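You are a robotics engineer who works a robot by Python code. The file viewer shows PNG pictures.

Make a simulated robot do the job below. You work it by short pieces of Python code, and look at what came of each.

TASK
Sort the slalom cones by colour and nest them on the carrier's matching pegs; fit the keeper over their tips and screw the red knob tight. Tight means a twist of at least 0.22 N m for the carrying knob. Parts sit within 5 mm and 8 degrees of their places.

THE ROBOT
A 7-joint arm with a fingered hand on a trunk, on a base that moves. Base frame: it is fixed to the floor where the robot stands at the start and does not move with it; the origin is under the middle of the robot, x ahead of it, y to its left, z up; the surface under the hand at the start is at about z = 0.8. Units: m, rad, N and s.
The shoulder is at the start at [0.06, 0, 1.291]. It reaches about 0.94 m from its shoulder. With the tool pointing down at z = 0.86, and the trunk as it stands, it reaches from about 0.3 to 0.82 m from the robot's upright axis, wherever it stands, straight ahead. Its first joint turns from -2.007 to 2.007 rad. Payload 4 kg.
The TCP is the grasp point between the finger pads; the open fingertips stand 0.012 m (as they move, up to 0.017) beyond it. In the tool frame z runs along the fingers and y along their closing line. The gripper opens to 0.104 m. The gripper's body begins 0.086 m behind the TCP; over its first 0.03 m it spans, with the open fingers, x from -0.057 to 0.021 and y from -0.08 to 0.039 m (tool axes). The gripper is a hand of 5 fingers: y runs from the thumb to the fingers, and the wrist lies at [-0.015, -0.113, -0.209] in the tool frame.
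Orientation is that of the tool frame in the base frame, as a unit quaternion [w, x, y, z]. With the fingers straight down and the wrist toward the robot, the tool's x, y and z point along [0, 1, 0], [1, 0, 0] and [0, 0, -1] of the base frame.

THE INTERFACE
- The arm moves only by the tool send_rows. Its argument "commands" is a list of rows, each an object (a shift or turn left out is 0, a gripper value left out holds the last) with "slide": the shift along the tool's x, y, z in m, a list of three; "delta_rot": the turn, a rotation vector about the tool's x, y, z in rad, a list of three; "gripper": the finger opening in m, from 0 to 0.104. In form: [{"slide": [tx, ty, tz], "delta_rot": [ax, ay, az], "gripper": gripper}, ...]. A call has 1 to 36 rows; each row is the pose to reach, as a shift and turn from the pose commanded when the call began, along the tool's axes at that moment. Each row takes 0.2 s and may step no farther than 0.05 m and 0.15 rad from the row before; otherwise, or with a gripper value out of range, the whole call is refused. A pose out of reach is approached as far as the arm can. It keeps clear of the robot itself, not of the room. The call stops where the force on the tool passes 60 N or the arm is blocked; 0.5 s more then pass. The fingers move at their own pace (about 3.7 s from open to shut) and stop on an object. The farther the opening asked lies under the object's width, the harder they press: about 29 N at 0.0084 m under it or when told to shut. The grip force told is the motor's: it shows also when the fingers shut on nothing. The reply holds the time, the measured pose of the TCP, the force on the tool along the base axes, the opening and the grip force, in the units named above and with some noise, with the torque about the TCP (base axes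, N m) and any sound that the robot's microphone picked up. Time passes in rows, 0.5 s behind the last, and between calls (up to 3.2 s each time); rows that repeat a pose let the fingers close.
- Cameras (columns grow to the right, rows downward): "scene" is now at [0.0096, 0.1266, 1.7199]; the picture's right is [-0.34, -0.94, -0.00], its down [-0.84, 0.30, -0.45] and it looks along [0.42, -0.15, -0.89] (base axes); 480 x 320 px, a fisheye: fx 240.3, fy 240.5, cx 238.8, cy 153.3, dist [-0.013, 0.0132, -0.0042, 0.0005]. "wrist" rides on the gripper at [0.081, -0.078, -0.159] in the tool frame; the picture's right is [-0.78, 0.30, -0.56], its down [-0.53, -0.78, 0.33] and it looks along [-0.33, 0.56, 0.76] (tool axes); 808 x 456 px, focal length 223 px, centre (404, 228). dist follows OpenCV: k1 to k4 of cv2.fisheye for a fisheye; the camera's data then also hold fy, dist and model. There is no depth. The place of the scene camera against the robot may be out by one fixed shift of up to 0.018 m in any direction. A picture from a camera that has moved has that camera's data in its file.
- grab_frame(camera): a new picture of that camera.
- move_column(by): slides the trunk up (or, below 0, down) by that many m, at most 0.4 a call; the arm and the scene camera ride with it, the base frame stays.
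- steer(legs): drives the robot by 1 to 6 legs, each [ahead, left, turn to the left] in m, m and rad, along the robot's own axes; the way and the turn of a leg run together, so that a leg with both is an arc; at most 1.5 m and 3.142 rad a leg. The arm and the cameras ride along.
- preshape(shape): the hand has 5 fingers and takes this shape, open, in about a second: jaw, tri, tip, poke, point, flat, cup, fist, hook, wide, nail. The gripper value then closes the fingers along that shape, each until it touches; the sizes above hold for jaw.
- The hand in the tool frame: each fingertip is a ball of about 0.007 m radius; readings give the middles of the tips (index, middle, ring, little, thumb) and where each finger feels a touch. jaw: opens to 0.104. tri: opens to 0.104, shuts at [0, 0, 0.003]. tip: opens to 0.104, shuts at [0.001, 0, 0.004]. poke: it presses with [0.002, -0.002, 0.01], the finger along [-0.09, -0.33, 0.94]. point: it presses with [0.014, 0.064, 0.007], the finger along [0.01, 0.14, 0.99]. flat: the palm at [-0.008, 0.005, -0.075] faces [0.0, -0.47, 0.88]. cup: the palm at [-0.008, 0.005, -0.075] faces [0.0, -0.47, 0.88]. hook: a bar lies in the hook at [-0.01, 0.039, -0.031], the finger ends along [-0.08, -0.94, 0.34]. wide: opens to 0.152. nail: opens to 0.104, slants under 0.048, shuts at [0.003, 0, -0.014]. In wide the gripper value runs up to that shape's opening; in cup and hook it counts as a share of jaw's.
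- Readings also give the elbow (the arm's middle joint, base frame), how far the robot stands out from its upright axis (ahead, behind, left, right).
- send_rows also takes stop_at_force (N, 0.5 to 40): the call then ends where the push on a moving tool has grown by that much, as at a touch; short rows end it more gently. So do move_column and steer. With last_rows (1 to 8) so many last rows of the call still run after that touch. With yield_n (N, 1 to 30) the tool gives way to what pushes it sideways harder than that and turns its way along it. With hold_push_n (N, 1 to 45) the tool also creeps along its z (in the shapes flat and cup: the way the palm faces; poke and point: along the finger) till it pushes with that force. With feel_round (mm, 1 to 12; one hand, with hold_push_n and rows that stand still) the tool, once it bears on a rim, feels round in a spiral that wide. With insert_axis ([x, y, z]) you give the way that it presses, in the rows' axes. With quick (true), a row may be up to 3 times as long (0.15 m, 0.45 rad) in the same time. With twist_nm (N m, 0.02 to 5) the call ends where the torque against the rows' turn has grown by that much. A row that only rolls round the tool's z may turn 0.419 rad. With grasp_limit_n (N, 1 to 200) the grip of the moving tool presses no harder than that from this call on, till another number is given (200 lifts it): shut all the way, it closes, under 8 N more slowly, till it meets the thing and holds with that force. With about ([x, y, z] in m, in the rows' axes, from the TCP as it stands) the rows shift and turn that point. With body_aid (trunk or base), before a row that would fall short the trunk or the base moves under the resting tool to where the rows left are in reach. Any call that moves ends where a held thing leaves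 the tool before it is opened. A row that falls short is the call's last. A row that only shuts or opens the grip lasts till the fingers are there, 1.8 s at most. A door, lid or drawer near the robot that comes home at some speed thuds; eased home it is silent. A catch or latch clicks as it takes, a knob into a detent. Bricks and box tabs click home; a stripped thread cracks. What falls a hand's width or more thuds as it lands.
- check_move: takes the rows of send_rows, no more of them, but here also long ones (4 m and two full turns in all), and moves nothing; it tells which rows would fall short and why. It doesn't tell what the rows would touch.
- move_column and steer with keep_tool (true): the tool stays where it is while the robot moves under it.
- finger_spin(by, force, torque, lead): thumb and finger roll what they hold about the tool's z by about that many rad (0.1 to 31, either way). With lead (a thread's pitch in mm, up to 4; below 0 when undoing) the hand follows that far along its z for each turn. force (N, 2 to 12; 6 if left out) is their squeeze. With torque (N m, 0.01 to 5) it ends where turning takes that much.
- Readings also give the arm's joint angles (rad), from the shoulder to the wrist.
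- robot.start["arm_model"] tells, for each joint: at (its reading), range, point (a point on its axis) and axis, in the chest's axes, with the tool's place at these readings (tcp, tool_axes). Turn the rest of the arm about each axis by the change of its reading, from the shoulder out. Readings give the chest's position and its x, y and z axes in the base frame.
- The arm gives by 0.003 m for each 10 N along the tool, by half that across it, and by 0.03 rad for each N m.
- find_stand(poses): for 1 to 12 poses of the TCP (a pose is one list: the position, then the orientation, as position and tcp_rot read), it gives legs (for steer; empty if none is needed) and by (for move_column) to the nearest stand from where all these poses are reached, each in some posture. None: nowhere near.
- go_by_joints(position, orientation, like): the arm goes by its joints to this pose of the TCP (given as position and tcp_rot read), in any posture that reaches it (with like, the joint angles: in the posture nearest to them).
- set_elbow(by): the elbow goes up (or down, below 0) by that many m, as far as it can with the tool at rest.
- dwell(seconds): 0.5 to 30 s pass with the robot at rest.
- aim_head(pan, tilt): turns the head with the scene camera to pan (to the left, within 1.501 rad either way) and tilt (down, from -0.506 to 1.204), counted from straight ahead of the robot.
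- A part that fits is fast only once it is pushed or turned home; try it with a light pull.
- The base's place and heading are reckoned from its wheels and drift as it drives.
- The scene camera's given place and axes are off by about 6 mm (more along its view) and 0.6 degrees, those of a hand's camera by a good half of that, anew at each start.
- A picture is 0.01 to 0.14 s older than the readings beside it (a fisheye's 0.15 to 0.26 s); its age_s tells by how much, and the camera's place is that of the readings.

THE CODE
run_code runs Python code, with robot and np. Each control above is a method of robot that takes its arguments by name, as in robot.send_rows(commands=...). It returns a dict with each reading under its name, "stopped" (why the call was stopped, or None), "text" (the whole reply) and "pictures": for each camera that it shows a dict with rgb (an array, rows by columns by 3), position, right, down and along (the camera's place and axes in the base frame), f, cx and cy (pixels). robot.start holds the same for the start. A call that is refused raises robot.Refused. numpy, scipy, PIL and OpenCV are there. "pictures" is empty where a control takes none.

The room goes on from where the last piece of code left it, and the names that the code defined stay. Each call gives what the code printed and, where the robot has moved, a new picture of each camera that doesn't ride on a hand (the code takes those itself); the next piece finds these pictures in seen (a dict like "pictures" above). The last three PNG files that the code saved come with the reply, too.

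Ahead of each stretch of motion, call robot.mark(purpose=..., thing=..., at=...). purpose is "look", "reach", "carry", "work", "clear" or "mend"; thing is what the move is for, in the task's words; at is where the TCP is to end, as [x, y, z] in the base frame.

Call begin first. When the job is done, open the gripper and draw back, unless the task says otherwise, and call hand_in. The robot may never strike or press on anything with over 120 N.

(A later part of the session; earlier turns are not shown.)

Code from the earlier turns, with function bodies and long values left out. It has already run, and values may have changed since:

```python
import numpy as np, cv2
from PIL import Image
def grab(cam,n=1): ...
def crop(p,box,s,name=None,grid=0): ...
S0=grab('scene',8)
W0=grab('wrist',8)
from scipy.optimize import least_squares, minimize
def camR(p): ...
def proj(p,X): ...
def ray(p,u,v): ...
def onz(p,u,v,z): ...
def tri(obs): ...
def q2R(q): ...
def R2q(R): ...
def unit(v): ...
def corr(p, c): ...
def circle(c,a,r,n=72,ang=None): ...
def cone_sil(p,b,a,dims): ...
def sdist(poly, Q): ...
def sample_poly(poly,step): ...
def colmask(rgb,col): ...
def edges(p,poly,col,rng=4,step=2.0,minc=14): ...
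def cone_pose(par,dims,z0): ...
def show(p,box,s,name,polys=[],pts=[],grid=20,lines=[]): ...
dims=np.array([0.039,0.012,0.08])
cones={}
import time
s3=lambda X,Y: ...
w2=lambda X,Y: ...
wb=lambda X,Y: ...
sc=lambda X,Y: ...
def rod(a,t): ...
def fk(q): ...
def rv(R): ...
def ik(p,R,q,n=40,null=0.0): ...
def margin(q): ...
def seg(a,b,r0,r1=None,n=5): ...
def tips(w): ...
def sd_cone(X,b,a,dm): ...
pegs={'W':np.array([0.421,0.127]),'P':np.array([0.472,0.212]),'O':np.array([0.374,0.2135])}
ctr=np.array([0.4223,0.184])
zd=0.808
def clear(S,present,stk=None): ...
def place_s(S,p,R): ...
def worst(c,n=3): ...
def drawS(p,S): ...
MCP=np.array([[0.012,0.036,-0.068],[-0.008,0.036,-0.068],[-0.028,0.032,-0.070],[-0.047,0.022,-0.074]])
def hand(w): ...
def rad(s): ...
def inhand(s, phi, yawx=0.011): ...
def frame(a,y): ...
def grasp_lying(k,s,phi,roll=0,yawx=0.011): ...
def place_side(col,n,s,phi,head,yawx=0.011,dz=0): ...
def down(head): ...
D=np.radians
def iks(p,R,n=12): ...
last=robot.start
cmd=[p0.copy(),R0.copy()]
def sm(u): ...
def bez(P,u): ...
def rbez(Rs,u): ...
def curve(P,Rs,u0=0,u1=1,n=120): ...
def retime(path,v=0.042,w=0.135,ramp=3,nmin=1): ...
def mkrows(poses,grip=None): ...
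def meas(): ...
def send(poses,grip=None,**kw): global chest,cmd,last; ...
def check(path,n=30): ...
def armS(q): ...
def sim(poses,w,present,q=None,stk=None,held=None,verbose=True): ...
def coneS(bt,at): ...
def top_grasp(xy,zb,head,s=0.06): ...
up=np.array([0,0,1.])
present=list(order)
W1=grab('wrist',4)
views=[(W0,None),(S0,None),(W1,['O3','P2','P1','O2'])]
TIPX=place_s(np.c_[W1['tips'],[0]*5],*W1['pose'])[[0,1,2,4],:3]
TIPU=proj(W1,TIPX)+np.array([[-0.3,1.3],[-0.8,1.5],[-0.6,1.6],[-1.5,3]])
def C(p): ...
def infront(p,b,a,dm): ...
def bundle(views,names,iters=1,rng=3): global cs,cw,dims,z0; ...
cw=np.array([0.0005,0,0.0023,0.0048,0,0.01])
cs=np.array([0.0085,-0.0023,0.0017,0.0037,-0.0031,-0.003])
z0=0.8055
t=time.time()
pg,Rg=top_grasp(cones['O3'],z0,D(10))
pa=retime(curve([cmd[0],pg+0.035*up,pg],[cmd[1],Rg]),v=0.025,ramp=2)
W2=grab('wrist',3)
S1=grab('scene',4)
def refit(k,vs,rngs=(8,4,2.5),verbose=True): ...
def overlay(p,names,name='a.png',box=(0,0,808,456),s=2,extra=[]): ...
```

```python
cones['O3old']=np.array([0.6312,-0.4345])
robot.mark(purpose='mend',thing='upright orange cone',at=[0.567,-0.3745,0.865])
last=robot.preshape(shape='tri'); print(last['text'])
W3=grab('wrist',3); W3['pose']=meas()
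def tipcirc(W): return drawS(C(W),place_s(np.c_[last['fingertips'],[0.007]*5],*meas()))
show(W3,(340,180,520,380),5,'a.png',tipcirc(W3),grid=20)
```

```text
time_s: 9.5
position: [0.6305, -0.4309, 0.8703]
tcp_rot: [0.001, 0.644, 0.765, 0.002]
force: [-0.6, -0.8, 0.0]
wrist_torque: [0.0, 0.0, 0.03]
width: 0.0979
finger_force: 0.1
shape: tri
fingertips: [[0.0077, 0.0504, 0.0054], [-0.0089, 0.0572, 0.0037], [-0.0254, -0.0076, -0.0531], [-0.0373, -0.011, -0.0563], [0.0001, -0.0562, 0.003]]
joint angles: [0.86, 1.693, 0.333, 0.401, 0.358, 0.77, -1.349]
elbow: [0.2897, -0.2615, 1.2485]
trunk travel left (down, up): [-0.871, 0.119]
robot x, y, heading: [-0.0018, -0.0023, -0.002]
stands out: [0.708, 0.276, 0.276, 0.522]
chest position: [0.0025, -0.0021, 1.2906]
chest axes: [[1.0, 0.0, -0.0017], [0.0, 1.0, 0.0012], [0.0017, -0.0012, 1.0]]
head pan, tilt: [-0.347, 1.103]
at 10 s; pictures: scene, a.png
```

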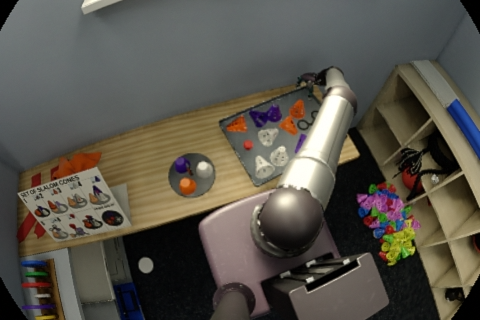

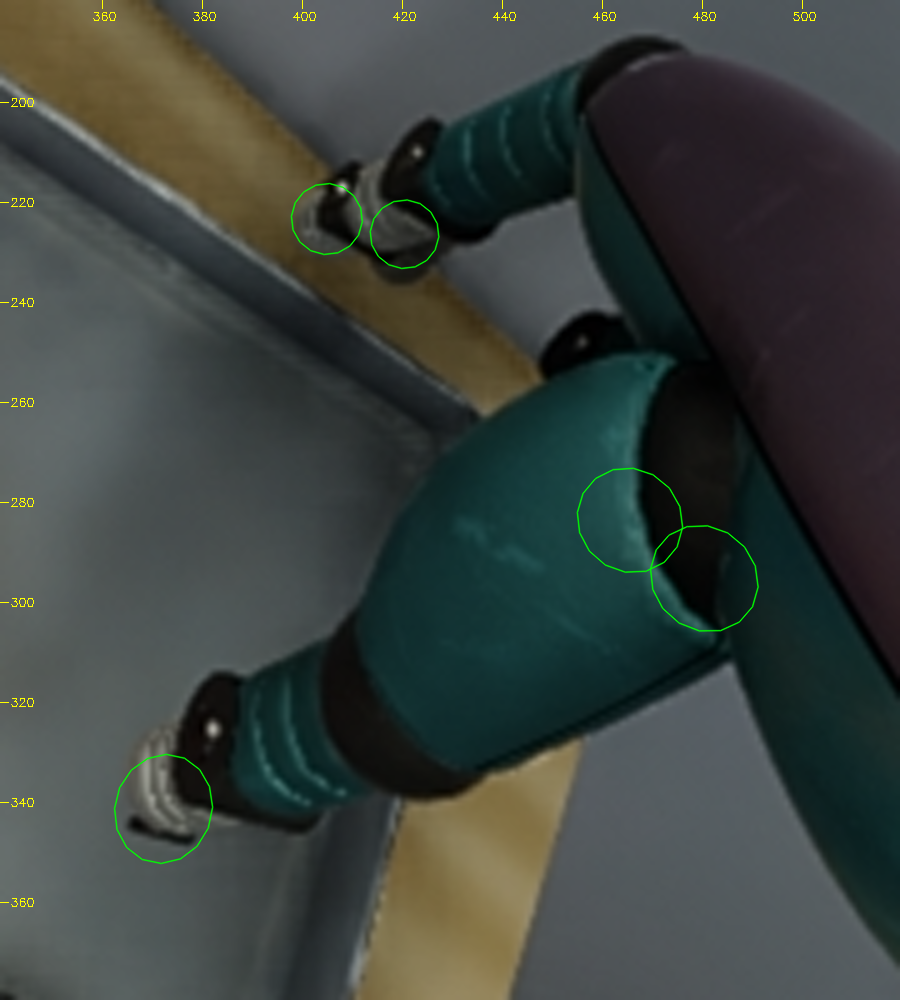

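```python
TO=np.array([[0.008,0.059,0.004],[-0.009,0.059,0.004],[-0.025,-0.008,-0.053],[-0.037,-0.011,-0.056],[0,-0.06,0.002]])
TS=np.array([[0.008,0.007,0.004],[-0.009,0.007,0.004],[-0.025,-0.008,-0.053],[-0.037,-0.011,-0.056],[0,-0.008,0.003]])
def hand(w):
    T=tips(w); F=[]
    for i in range(4):
        if i<2:
            d=T[i]-MCP[i]; L=np.linalg.norm(d); n=unit([0,d[2],-d[1]]); h=np.sqrt(max(0.041**2-(L/2)**2,1e-6)); k=(T[i]+MCP[i])/2+h*n
        else: k=np.array([[-0.027,0.014,-0.03],[-0.042,0.008,-0.036]])[i-2]
        F+=[seg(MCP[i],k,0.011,0.009),seg(k,T[i],0.009,0.007)]
    k=np.array([0.002,-0.05,-0.04])
    F+=[seg(k,T[4],0.011,0.008),seg([0.002,-0.022,-0.08],k,0.016,0.012)]
    B=[seg([x,0.025,-0.078],[0.6*(x+.015)-.015,-0.04,-0.12],0.016,0.022) for x in(0.007,-0.017,-0.041)]
    B+=[seg([-0.015,-0.05,-0.13],[-0.015,-0.113,-0.209],0.034,0.046),np.array([[0.085,-0.085,-0.168,0.024]]),seg([0.085,-0.085,-0.168],[0,-0.08,-0.16],0.012)]
    return np.vstack(F),np.vstack(B)
def top_grasp(xy,zb,head,s=0.058):
    R=down(head); return np.r_[xy,zb+s]-R@np.array([-0.0003,0,0.0035]),R
views=[(W0,['O1','O2','P1','P2','P3','W1','W2','W3','O3old']),(S0,['O1','O2','P1','P2','P3','W1','W2','W3','O3old']),(W1,['O3old','P2','P1','O2']),(W2,['O3','P2','P1','O2'])]
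bundle(views,list(cones),1,rng=4)
pg,Rg=top_grasp(cones['O3'],z0,D(10)); off=np.array([0.0005,-0.0013,-0.0003])
pa=retime(curve([cmd[0],cmd[0]+0.07*up,pg+0.08*up,pg+0.06*up,pg+off],[cmd[1],Rg]),v=0.025,ramp=2)
sim(pa[:-2],0.08,present)
send(pa+[pa[-1]]*3,[0.06]*(len(pa)+1)+[0.034]*2,grasp_limit_n=5)
W4=grab('wrist',3); W4['pose']=meas()
overlay(W4,['O3'],'a.png',(280,180,520,380),5,tipcirc(W4))
```

```text
cost 172.41560974882802 n 2013 
cw [ 0.0009 -0.0003  0.001   0.006   0.0001  0.0084] 
cs [ 0.0065 -0.0042  0.0011  0.002  -0.0014 -0.0031] 
dims [0.0385 0.0124 0.0792] z0 0.8067356992826133 bias [-0.1978 -0.1303] 
 [[ 0.      0.0001  0.0002 -0.0002  0.0001  0.    ]
 [ 0.     -0.      0.      0.     -0.     -0.0001]
 [ 0.0011 -0.0005 -0.0005  0.0006 -0.0001  0.0004]
 [-0.0011  0.0004  0.0003  0.0002 -0.0001  0.0004]]
O1 [ 0.5648 -0.1014  1.3676]
O2 [ 0.5216 -0.2779 -2.7265]
P1 [ 0.5565 -0.1829  0.3243]
P3 [ 0.3975 -0.3345  2.0536]
W1 [ 0.322  -0.1018 -0.0198]
W2 [ 0.4641 -0.1602 -1.1556]
W3 [ 0.3732 -0.193 ]
P2 [ 0.5848 -0.2568]
O3 [ 0.5672 -0.3738]
O3old [ 0.6314 -0.4346]
7 rows; margin 0.39 err 0.0000 jump 0.17 end [ 1.03  1.39  0.44  1.09  0.39  0.44 -1.52] F O3:28 rim:41 wall:42 | B wall:64 O3:73 P2:113 | A O3:124 wall:139 O2:163
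time_s: 13.4
position: [0.568, -0.3737, 0.8693]
tcp_rot: [0.001, 0.644, 0.765, 0.002]
force: [0.2, 0.2, 0.5]
mean force: [-0.13, 0.11, -0.05]
wrist_torque: [-0.02, 0.02, 0.0]
width: 0.0326
finger_force: 1.3
shape: tri
fingertips: [[0.0089, 0.0227, 0.0044], [-0.0088, 0.0231, 0.0032], [-0.0247, -0.0067, -0.0612], [-0.0358, -0.0074, -0.0669], [-0.0007, -0.0238, 0.0035]]
touch: [[0.0069, 0.0173, 0.0063], [-0.0083, 0.0181, 0.0054], -, -, [-0.0012, -0.0182, 0.0048]]
joint angles: [1.023, 1.45, 0.428, 1.052, 0.431, 0.426, -1.571]
elbow: [0.2418, -0.2977, 1.3344]
joints allow a turn about the tool's z of: [2.793, -0.873]
trunk travel left (down, up): [-0.871, 0.119]
robot x, y, heading: [-0.0018, -0.0023, -0.002]
stands out: [0.63, 0.276, 0.276, 0.457]
chest position: [0.0021, -0.002, 1.2907]
chest axes: [[1.0, 0.0, -0.0014], [0.0, 1.0, 0.0011], [0.0014, -0.0011, 1.0]]
head pan, tilt: [-0.347, 1.103]
ERR mm [0.3119 1.104  1.3643] rot [ 0.0018 -0.0041 -0.0032]
at 13 s; pictures: scene, a.png
```

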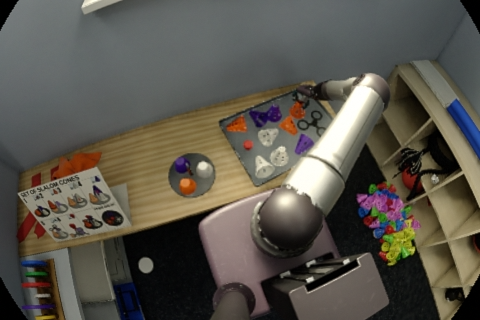

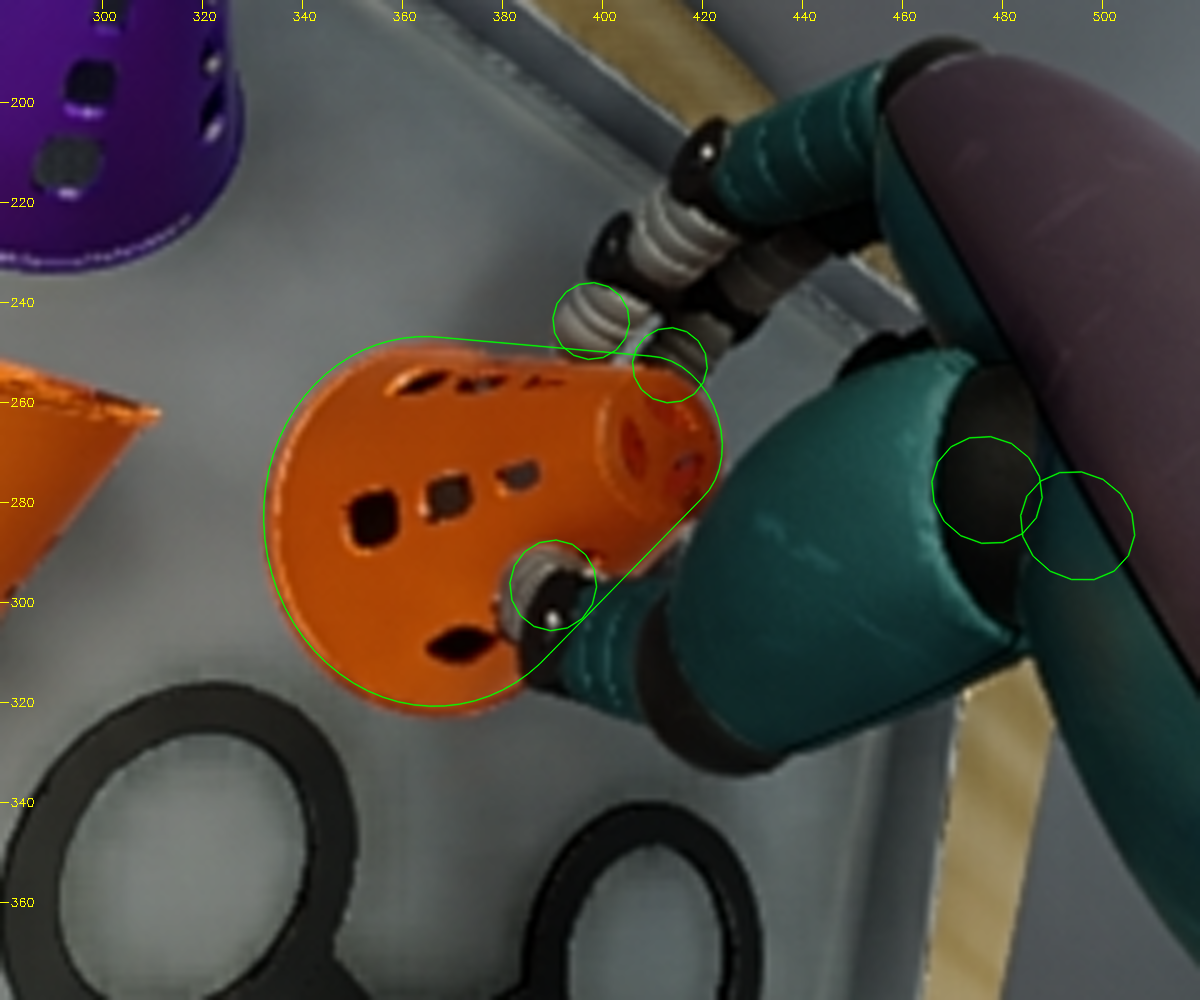

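```python
def fit_inhand(W,col,bt,at,rngs=(8,4,2.5),name='a.png',box=(280,180,520,380)):
    p,R=W['pose']; c=C(W); e1=unit(np.cross(at,[0,1,0.])); e2=np.cross(at,e1); x=np.zeros(5); m0=bt+at*0.045
    def pose(x):
        a=unit(at+x[3]*e1+x[4]*e2); return m0+x[:3]-a*0.045,a
    T=[t for t in (last.get('touch') or []) if isinstance(t,(list,tuple,np.ndarray))]
    for rg in rngs:
        b,a=pose(x); e=edges(W,cone_sil(c,p+R@b,R@a,dims),col,rng=rg)
        def f(x):
            b,a=pose(x); r=sdist(cone_sil(c,p+R@b,R@a,dims),e)+0.18
            return np.r_[r,x[:3]/0.02]
        s=least_squares(f,x,loss='cauchy',f_scale=max(0.6,rg/5),x_scale='jac'); x=s.x
    b,a=pose(x); print('in hand base',b,'axis',a,'n',len(e),'med %.2f'%np.median(np.abs(s.fun)),'world base',p+R@b,'axis',R@a,'touch sd',sd_cone(np.array(T),b,a,dims) if T else None)
    if name: show(W,box,5 if box[2]-box[0]<330 else 2,name,[cone_sil(c,p+R@b,R@a,dims)],[e])
    return b,a
print(last['touch'])
bt,at=fit_inhand(W4,'O',np.array([0,0,0.062]),-up,name=None)
pp,Rp=top_grasp(pegs['O'],zd,D(80))
robot.mark(purpose='carry',thing='orange cone',at=[float(x) for x in pp])
pa=retime(curve([cmd[0],cmd[0]+0.02*up],[cmd[1],Rg]),v=0.012,ramp=1)
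send([tuple(cmd)]+pa,0.03,grasp_limit_n=4)
W5=grab('wrist',3); W5['pose']=meas()
bt,at=fit_inhand(W5,'O',bt,at)
```

```text
[[0.0069, 0.0173, 0.0063], [-0.0083, 0.0181, 0.0054], None, None, [-0.0012, -0.0182, 0.0048]]
in hand base [-0.0012 -0.0027  0.0626] axis [ 0.0082  0.0003 -1.    ] n 119 med 0.35 world base [ 0.5658 -0.3753  0.8067] axis [-0.0052  0.0064  1.    ] touch sd [ 0.0014  0.0023 -0.0037]
time_s: 14.8
position: [0.5668, -0.3731, 0.8893]
tcp_rot: [0.001, 0.644, 0.765, 0.001]
force: [0.3, 0.6, 0.4]
wrist_torque: [-0.01, -0.02, 0.01]
width: 0.0326
finger_force: 3.9
shape: tri
fingertips: [[0.0096, 0.0223, 0.0038], [-0.0086, 0.0228, 0.0045], [-0.0255, -0.0063, -0.0614], [-0.0373, -0.0066, -0.0671], [0.0014, -0.0239, 0.0037]]
touch: [[0.0064, 0.0173, 0.0049], [-0.008, 0.0182, 0.005], -, -, [-0.0007, -0.0175, 0.0052]]
joint angles: [1.025, 1.4, 0.424, 1.089, 0.431, 0.431, -1.55]
elbow: [0.2414, -0.2945, 1.3473]
joints allow a turn about the tool's z of: [2.793, -0.873]
trunk travel left (down, up): [-0.871, 0.119]
robot x, y, heading: [-0.0018, -0.0023, -0.002]
stands out: [0.63, 0.276, 0.276, 0.457]
chest position: [0.0022, -0.002, 1.2907]
chest axes: [[1.0, 0.0, -0.0015], [0.0, 1.0, 0.0011], [0.0015, -0.0011, 1.0]]
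head pan, tilt: [-0.347, 1.103]
ERR mm [-0.8881  1.704   1.3643] rot [ 0.0002 -0.0028 -0.0032]
in hand base [-0.001   0.0001  0.061 ] axis [ 0.0116 -0.0173 -0.9998] n 118 med 0.28 world base [ 0.5673 -0.3741  0.8283] axis [-0.0219  0.0082  0.9997] touch sd [-0.0007  0.0003 -0.0032]
at 15 s; pictures: scene, a.png
```

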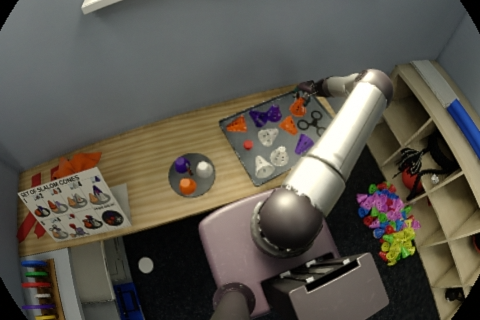

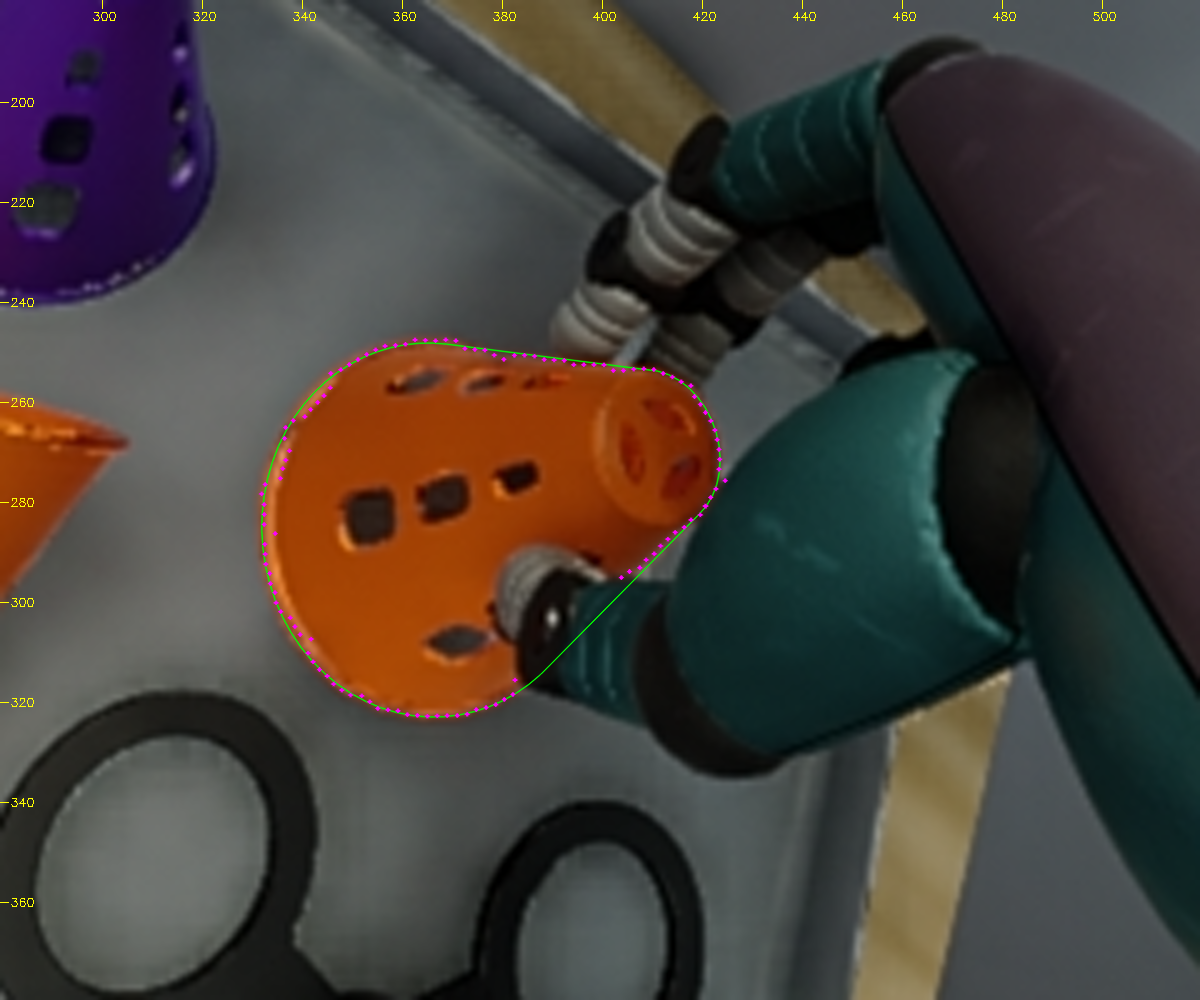

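```python
present.remove('O3')
pp,Rp=top_grasp(pegs['O'],zd,D(80))
pa=retime(curve([cmd[0],cmd[0]+0.19*up,pp+0.2*up,pp+0.105*up],[cmd[1],Rp],0.05,0.98))
sim(pa,0.035,present,held=coneS(bt,at)); check(pa)
send(pa)
W6=grab('wrist',4); W6['pose']=meas()
bt,at=fit_inhand(W6,'O',bt,at,box=(0,0,808,456))
```

```text
20 rows; margin 0.44 err 0.0000 jump 0.12 end [ 0.37  1.06  0.76  2.13  0.3  -0.04 -1.68] F O2:69 post:73 floor:82 | B P2:115 O2:123 wall:127 | A O2:166 P3:176 P2:188 | H post:15 O2:27 floor:31
check: every row is in reach
fingertips at the last pose, as now bent (base frame): [[0.369, 0.238, 0.971], [0.387, 0.236, 0.971], [0.397, 0.205, 1.037], [0.409, 0.202, 1.042], [0.369, 0.191, 0.972]]
time_s: 20.2
position: [0.3752, 0.2166, 0.9748]
tcp_rot: [-0.003, 0.089, 0.996, 0.001]
force: [-0.2, 0.5, 0.1]
wrist_torque: [0.0, 0.02, 0.0]
width: 0.0323
finger_force: 4.2
shape: tri
fingertips: [[0.0096, 0.0223, 0.0038], [-0.0086, 0.0228, 0.0045], [-0.0255, -0.0063, -0.0614], [-0.0373, -0.0066, -0.0671], [0.0014, -0.0239, 0.0037]]
touch: [[0.0065, 0.0173, 0.0049], [-0.0075, 0.0181, 0.0043], -, -, [-0.0014, -0.0178, 0.0049]]
joint angles: [0.365, 1.058, 0.757, 2.121, 0.267, -0.037, -1.637]
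elbow: [0.3446, -0.1077, 1.4649]
joints allow a turn about the tool's z of: [6.109, -3.316]
trunk travel left (down, up): [-0.871, 0.119]
robot x, y, heading: [-0.0018, -0.0023, -0.002]
stands out: [0.441, 0.276, 0.276, 0.276]
chest position: [0.0023, 0.0009, 1.2912]
chest axes: [[1.0, 0.0, -0.0015], [0.0, 1.0, -0.0006], [0.0015, 0.0006, 1.0]]
head pan, tilt: [-0.347, 1.103]
ERR mm [1.4954 3.0479 0.3   ] rot [ 0.0025  0.0058 -0.0037]
in hand base [ 0.0004 -0.0017  0.0631] axis [-0.0189  0.0031 -0.9998] n 88 med 0.29 world base [0.3741 0.2152 0.9117] axis [ 0.0249 -0.0028  0.9997] touch sd [ 0.0008  0.0016 -0.0029]
at 20 s; pictures: scene, a.png
```

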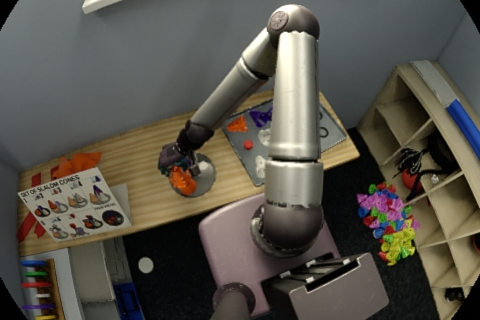

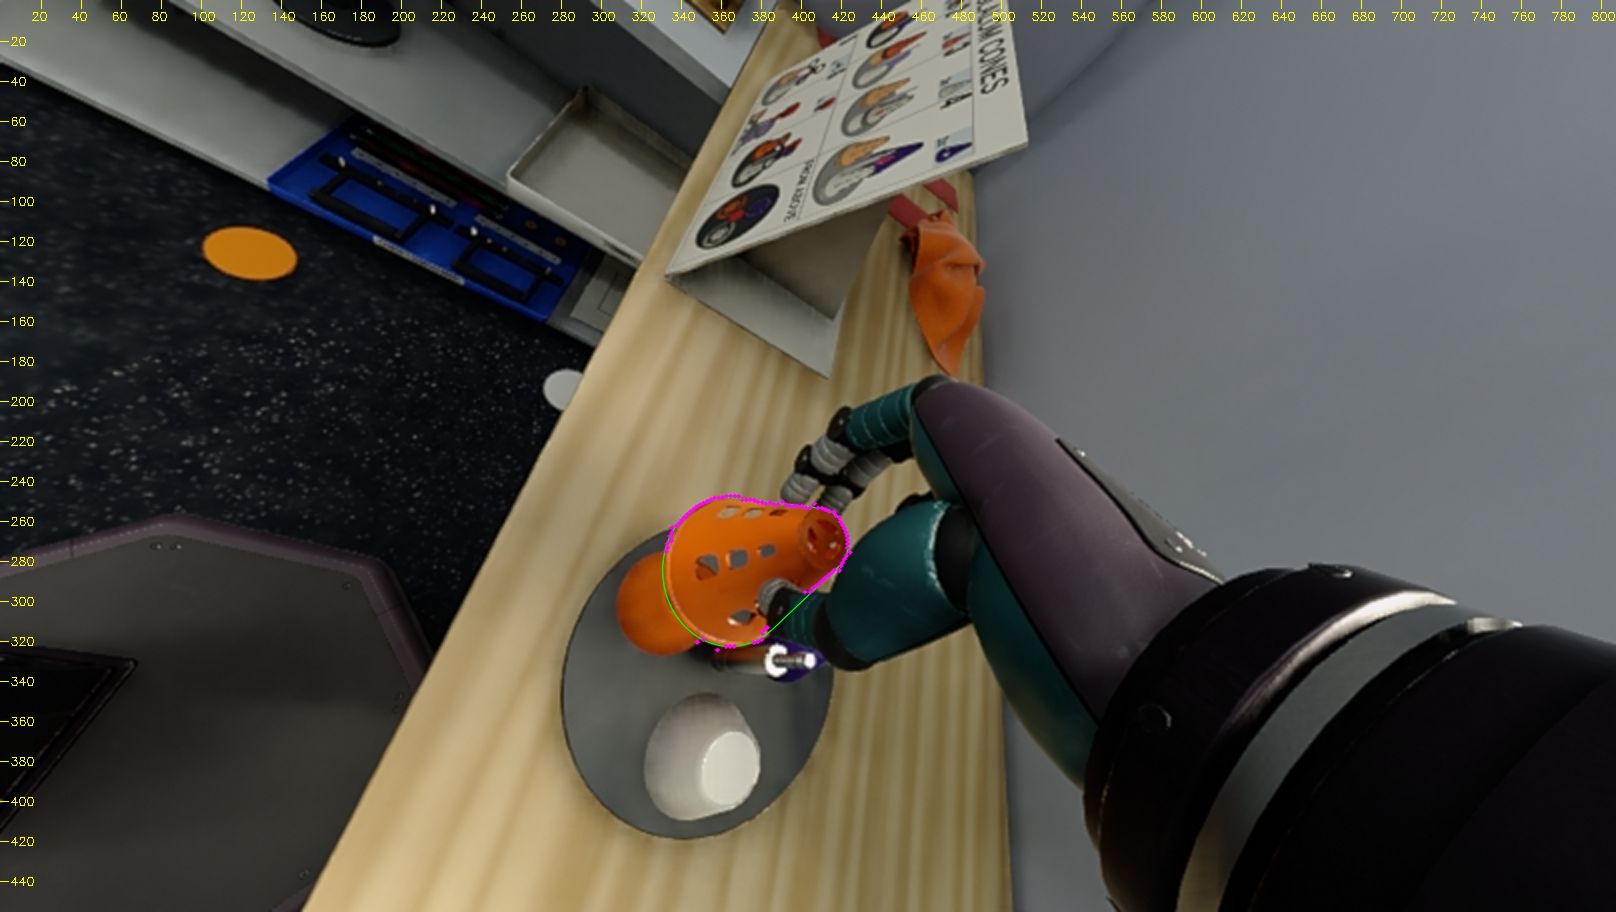

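```python
car=np.array([0.4223,0.184,np.arctan2(0.127-0.184,0.421-0.4223),0.056,0.809,0.034,0.019,0.047,0.1])
def car_parts(x):
    return {k:np.array([x[0]+x[3]*np.cos(x[2]+i*2*np.pi/3),x[1]+x[3]*np.sin(x[2]+i*2*np.pi/3),x[4]]) for i,k in enumerate('WPO')}
def car_sil(c,x,k):
    if k=='D': return cone_sil(c,np.array([x[0],x[1],x[4]-0.004]),up,(x[8],x[8],0.004))
    return cone_sil(c,car_parts(x)[k],up,x[5:8])
_cm=colmask
def colmask(rgb,col):
    a=rgb.astype(float); r,g,b=a[...,0],a[...,1],a[...,2]
    if col=='D': return (r-b<14)&(r<125)
    if col=='W': return (np.minimum(np.minimum(r,g),b)>100)&(r>=b+2)&(r-b<0.2*r)&(abs(r-g)<0.09*r)
    return _cm(rgb,col)
cv_=[(W0,'WPD'),(S0,'WPOD'),(W6,'WOD')]
for rg in (7,4,2.5):
    E=[(C(p),k,edges(p,car_sil(C(p),car,k),k,rng=min(rg,2.5) if p.get('model') else rg,minc=8)) for p,ks in cv_ for k in ks]
    s=least_squares(lambda x:np.concatenate([sdist(car_sil(c,x,k),e)+0.15 for c,k,e in E if len(e)]),car,loss='cauchy',f_scale=max(.7,rg/4),x_scale='jac'); car=s.x
print(car,car_parts(car),np.median(abs(s.fun)))
show(W6,(270,240,450,430),6,'a.png',[car_sil(C(W6),car,k) for k in 'WPOD'],grid=10)
show(W0,(0,0,160,135),7,'b.png',[car_sil(C(W0),car,k) for k in 'WPOD'],grid=10)
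sc=lambda X,Y:(C(S0),160+X/8-.5,75+Y/8-.5)
print('stud',tri([(C(W6),404.2,329.7),sc(218,722)]))
print('cardtop',tri([(C(W6),513,71),(C(S0),96,165.7)]),onz(C(W6),332,137,0.803),onz(C(W6),414,188,0.803))
src=np.float32([[490,0],[513,71],[333,137],[375,40]])
crop(W6,(325,0,525,145),7,'c.png'); Image.open('c.png').rotate(90,expand=True).save('c.png')
```

```text
[ 0.4215  0.1794 -1.5783  0.056   0.8132  0.0348  0.0202  0.047   0.1006] {'W': array([0.421 , 0.1234, 0.8132]), 'P': array([0.4702, 0.2071, 0.8132]), 'O': array([0.3731, 0.2078, 0.8132])} 0.36588357848149367
stud (array([0.3878, 0.1742, 0.9735]), [array([-0.1, -2.8]), array([ 0.5, -0.3])])
cardtop (array([0.4407, 0.4795, 1.0657]), [array([1.8, 0.6]), array([0. , 0.7])]) [0.2842 0.485  0.803 ] [0.476  0.4756 0.803 ]
at 20 s; pictures: a.png, b.png, c.png
```

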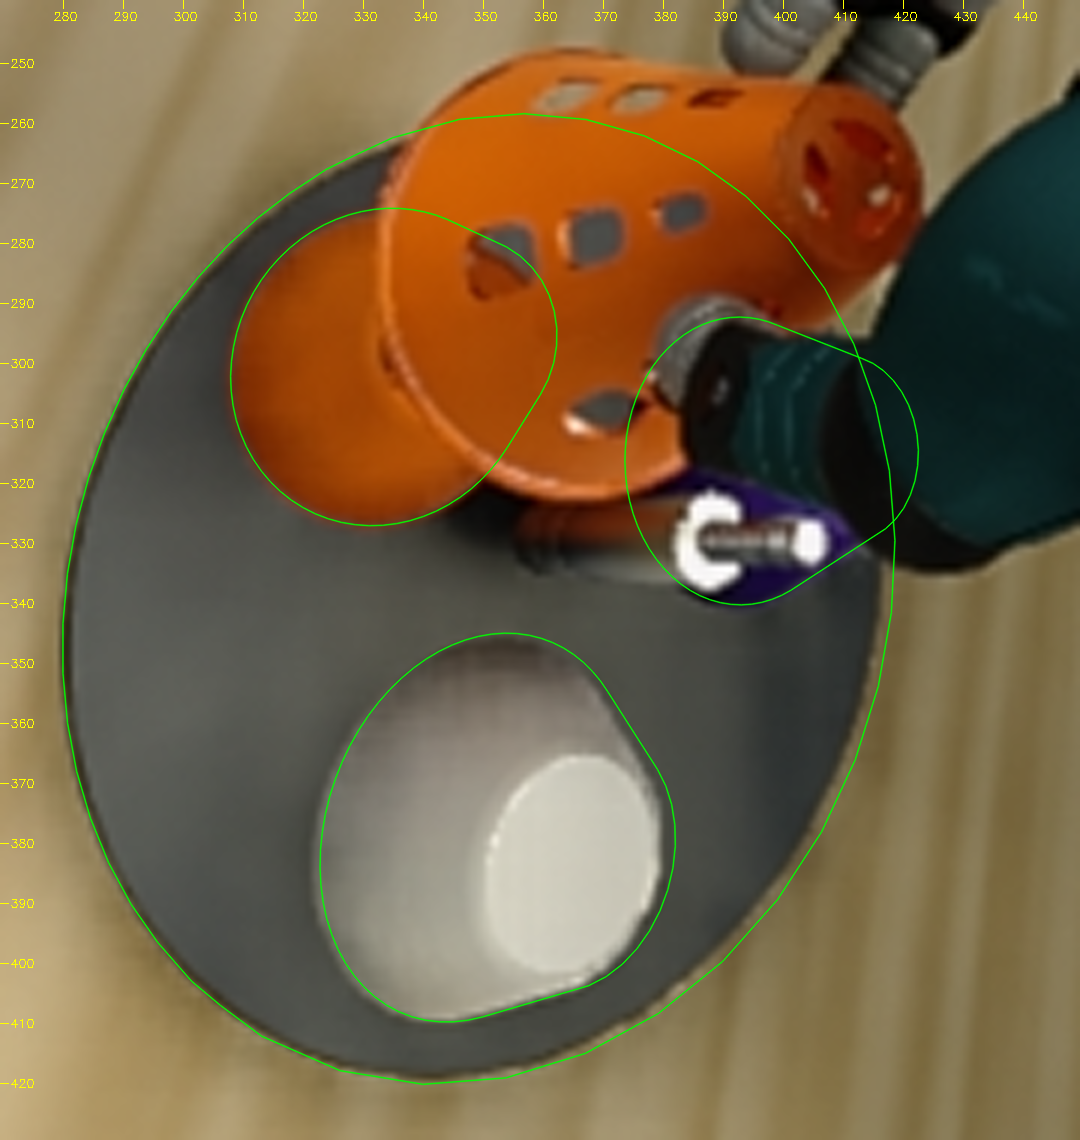

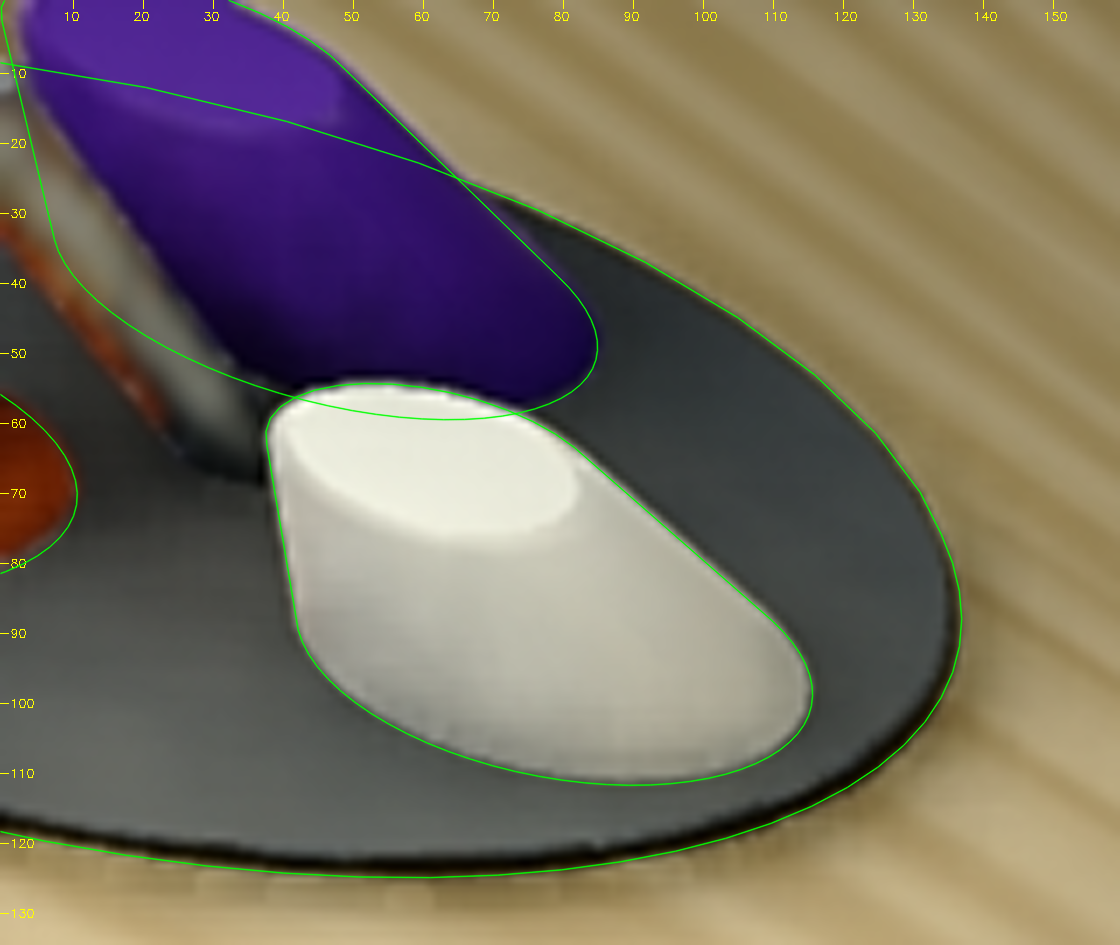

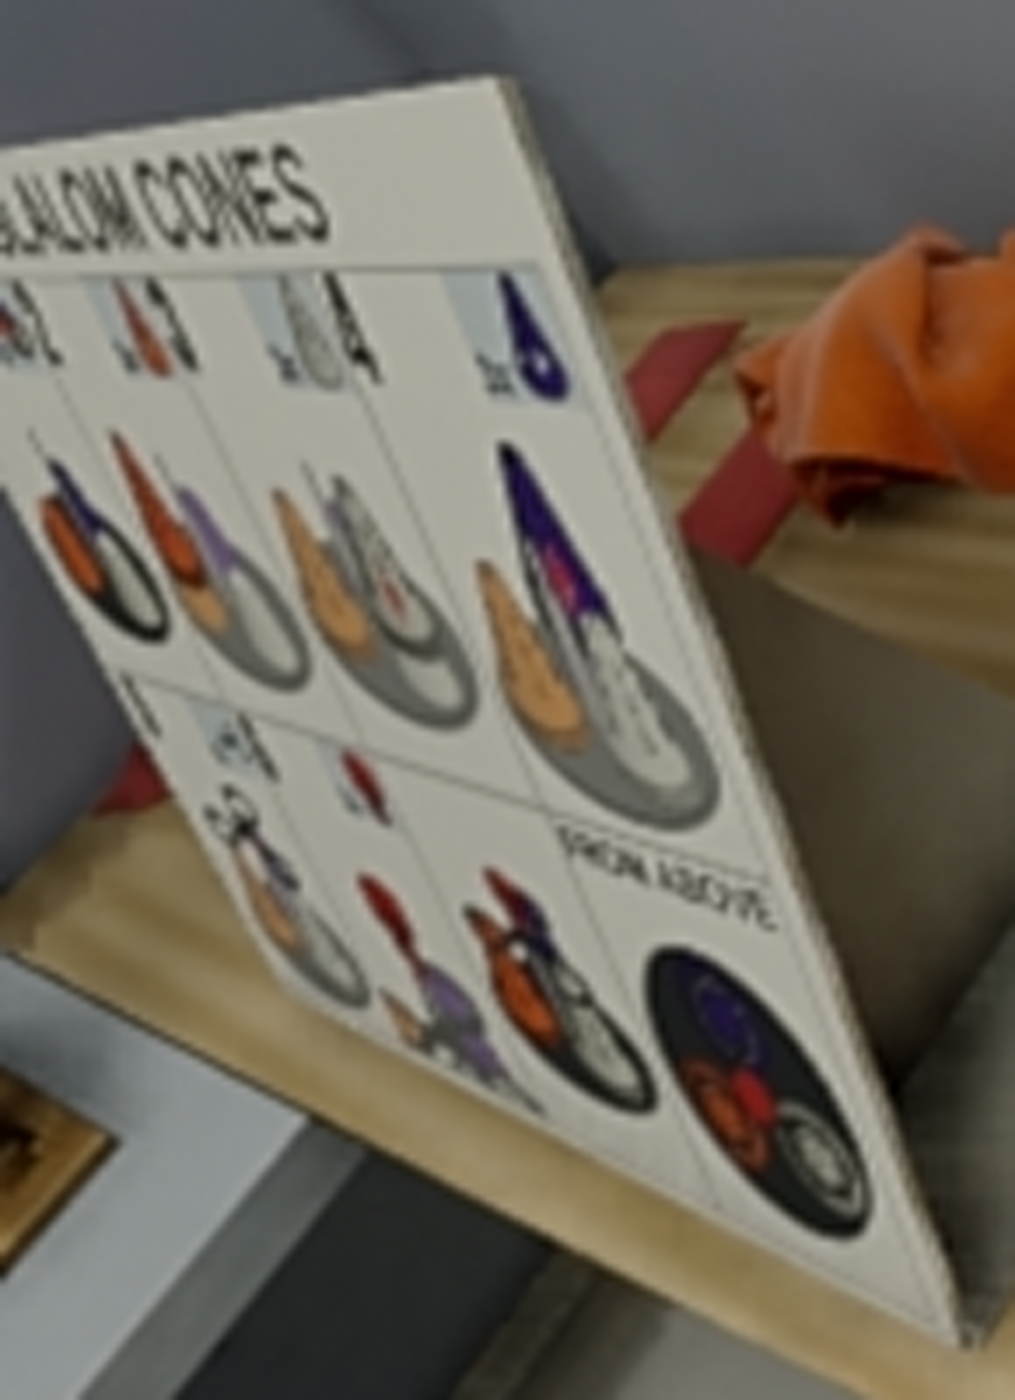

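```python
from scipy.sparse import lil_matrix
_cm2=colmask
def colmask(rgb,col):
    if col=='T': return rgb.min(-1)>185
    return _cm2(rgb,col)
def car_sil(c,x,k):
    if k=='D': return cone_sil(c,np.array([x[0],x[1],x[4]-0.005]),up,(x[8],x[8],0.005))
    if k=='T': return cone_sil(c,car_parts(x)['W']+x[7]*up,up,(x[6],x[6],1e-4))
    return cone_sil(c,car_parts(x)[k],up,x[5:8])
def objsil(c,k,d,dm,z,cx):
    if len(k)==1: return car_sil(c,cx,k)
    return cone_sil(c,*cone_pose(d[k],dm,z),dm)
def bundle(views,rngs=(3,),verbose=True):
    global cw,cs,dims,z0,car,pegs,ctr,zd
    nv=len(views); names=sorted({k for _,nm in views for k in nm if len(k)>1}); ix={}; i=27+6*nv
    for k in names: ix[k]=slice(i,i+len(cones[k])); i+=len(cones[k])
    for rng in rngs:
        E=[]
        for vi,(p,nm) in enumerate(views):
            for k in nm:
                if len(k)>1 and not infront(p,*cone_pose(cones[k],dims,z0),dims): continue
                e=edges(p,objsil(C(p),k,cones,dims,z0,car),k[0],rng=2 if p.get('model') else rng,step=2 if p.get('model') else 3,minc=10)
                if len(e)>3: E.append((vi,k,e))
        def f(x):
            a,b,dm,z,bias,cx,dv=x[:6],x[6:12],x[12:15],x[15],x[16:18],x[18:27],x[27:27+6*nv].reshape(nv,6); d={k:x[ix[k]] for k in names}
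            res=[a[:3]/0.003,a[3:]/0.005,b[:3]/0.012,b[3:]/0.01,[(z-0.802)/0.01],bias/0.3,(dv/([0.0006]*3+[0.001]*3)).ravel(),((proj(corr(W1,a),TIPX)-TIPU)/2).ravel()]
            cams=[corr(corr(p,b if p.get('model') else a),dv[i]) for i,(p,_) in enumerate(views)]
            for vi,k,e in E:
                r=(sdist(objsil(cams[vi],k,d,dm,z,cx),e)-bias[int(bool(cams[vi].get('model')))])/max(0.7,rng/4)
                res.append(0.7*np.sign(r)*np.sqrt(np.log1p(r*r)))
            return np.concatenate(res)
        x=np.r_[cw,cs,dims,z0,0,0,car,np.concatenate([p.get('dv',np.zeros(6)) for p,_ in views]),np.concatenate([cones[k] for k in names])]
        s=least_squares(f,x,x_scale='jac',max_nfev=12); x=s.x
        cw,cs,dims,z0,bias,car,dv=x[:6],x[6:12],x[12:15],x[15],x[16:18],x[18:27],x[27:27+6*nv].reshape(nv,6); cones.update({k:x[ix[k]] for k in names})
        for (p,_),v in zip(views,dv): p['dv']=v
    pegs={k:v[:2] for k,v in car_parts(car).items()}; ctr=car[:2].copy(); zd=car[4]
    print('cost',s.cost,'n',len(s.fun),'\ncw',cw,'\ncs',cs,'\ndims',dims,'z0',z0,'bias',bias,'\ncar',car,pegs,'\n',dv)
    print({k:cones[k] for k in names})
all0=['O1','O2','P1','P2','P3','W1','W2','W3','O3old']
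views=[(W0,all0+list('WPDT')),(S0,all0+list('WPOD')),(W1,['O3old','P2','P1','O2']),(W2,['O3','P2','P1','O2']),(W6,list('WODT'))]
t=time.time(); bundle(views,(5,2.5)); print(time.time()-t)
show(W6,(270,240,450,430),6,'a.png',[car_sil(C(W6),car,k) for k in 'WPODT'],grid=10)
def axis_h(c,u,v,xy):
    s=least_squares(lambda z:proj(c,np.r_[xy,z])[0]-[u,v],[0.9]); return s.x,s.fun
print('shoulder',axis_h(C(W6),387.6,329.8,ctr),'stud',axis_h(C(W6),404.2,329.7,ctr))
```

```text
cost 196.76582599042615 n 1967 
cw [ 0.0004 -0.0007  0.0015  0.0047  0.0025  0.0054] 
cs [ 0.0109 -0.001   0.0033  0.0044 -0.0038 -0.0083] 
dims [0.0385 0.0124 0.0791] z0 0.8062480740524611 bias [-0.2108 -0.1932] 
car [ 0.4223  0.1791 -1.5856  0.0561  0.8104  0.0348  0.0185  0.0492  0.1003] {'W': array([0.4215, 0.123 ]), 'P': array([0.4713, 0.2064]), 'O': array([0.3742, 0.2078])} 
 [[-0.0002 -0.0001  0.0004 -0.0001  0.0002 -0.0001]
 [ 0.     -0.      0.      0.     -0.     -0.0001]
 [ 0.001  -0.0004 -0.0004  0.0003 -0.      0.0003]
 [-0.0009  0.0006  0.0003  0.0001 -0.0004  0.0002]
 [ 0.0001 -0.0002 -0.0002 -0.      0.0004 -0.0002]]
{'O1': array([ 0.5639, -0.1027,  1.3748]), 'O2': array([ 0.5216, -0.2785, -2.7238]), 'O3': array([ 0.5676, -0.3743]), 'O3old': array([ 0.6318, -0.4354]), 'P1': array([ 0.5564, -0.1839,  0.3227]), 'P2': array([ 0.5849, -0.2575]), 'P3': array([ 0.3978, -0.3355,  2.053 ]), 'W1': array([ 0.3219, -0.103 , -0.0176]), 'W2': array([ 0.4641, -0.1614, -1.1487]), 'W3': array([ 0.3732, -0.1943])}
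16.322526454925537
shoulder (array([0.8875]), array([ 0.0031, -0.7406])) stud (array([0.922]), array([ 0.0024, -0.5707]))
at 20 s; pictures: a.png
```

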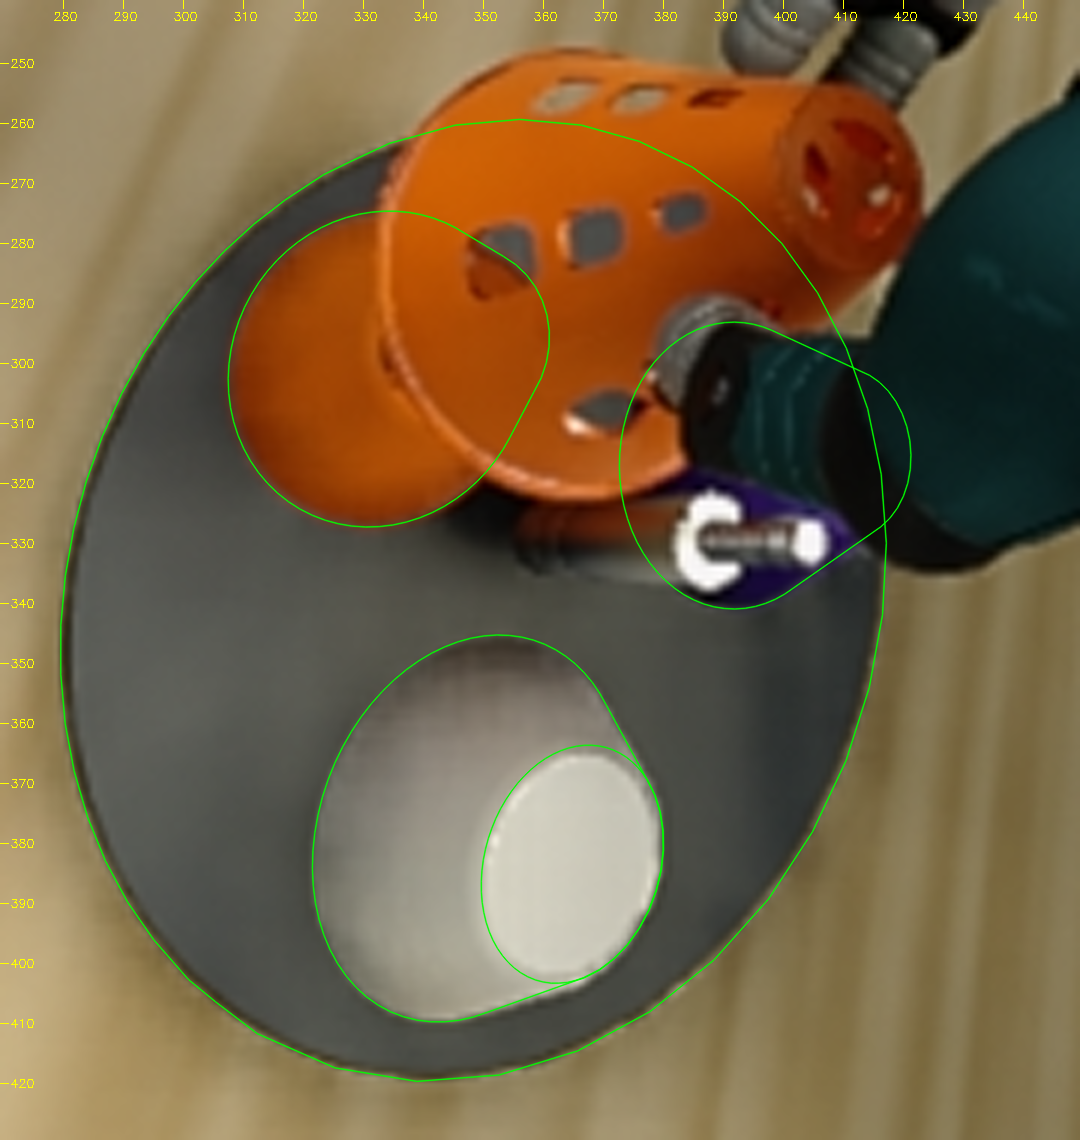

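```python
zpost=0.923
def comp(p,R):
    pm,Rm=meas(); return p+(cmd[0]-pm),cmd[1]@Rm.T@R
bt,at=np.array([-0.0005,-0.0015,0.062]),-up
Rp=down(D(80)); pp=np.r_[pegs['O'],zd+0.003]-Rp@bt
pc,Rc=comp(pp,Rp)
pa=retime(curve([cmd[0],pc+0.07*up,pc+0.04*up,pc],[cmd[1],Rc]),v=0.02,ramp=2)
send(pa)
W7=grab('wrist',3); W7['pose']=meas()
bt,at=fit_inhand(W7,'O',bt,at)
```

```text
time_s: 21.9
position: [0.3729, 0.2068, 0.8763]
tcp_rot: [0.002, 0.085, 0.996, -0.002]
force: [-0.4, 0.4, 0.5]
wrist_torque: [0.03, 0.01, 0.02]
width: 0.0316
finger_force: 4.1
shape: tri
fingertips: [[0.0096, 0.0223, 0.0038], [-0.0073, 0.0232, 0.0044], [-0.0254, -0.0052, -0.063], [-0.0368, -0.0067, -0.0681], [-0.0001, -0.0245, 0.0032]]
touch: [[0.0076, 0.0173, 0.0057], [-0.0066, 0.0173, 0.006], -, -, [-0.0015, -0.0183, 0.0049]]
joint angles: [0.389, 1.384, 0.688, 1.995, 0.199, -0.148, -1.824]
elbow: [0.3776, -0.1296, 1.3562]
joints allow a turn about the tool's z of: [1.571, -3.316]
trunk travel left (down, up): [-0.871, 0.119]
robot x, y, heading: [-0.0018, -0.0023, -0.002]
stands out: [0.449, 0.276, 0.276, 0.276]
chest position: [0.0021, 0.0011, 1.2895]
chest axes: [[1.0, 0.0, -0.0016], [0.0, 1.0, -0.0005], [0.0016, 0.0005, 1.0]]
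head pan, tilt: [-0.347, 1.103]
ERR mm [0.4522 0.4468 1.2289] rot [-0.0018  0.0022  0.0005]
in hand base [-0.0006  0.0008  0.0672] axis [-0.0638  0.0266 -0.9976] n 120 med 0.29 world base [0.3738 0.2072 0.8091] axis [0.0637 0.0197 0.9978] touch sd [ 0.0009 -0.0029  0.0027]
at 22 s; pictures: scene, a.png
```

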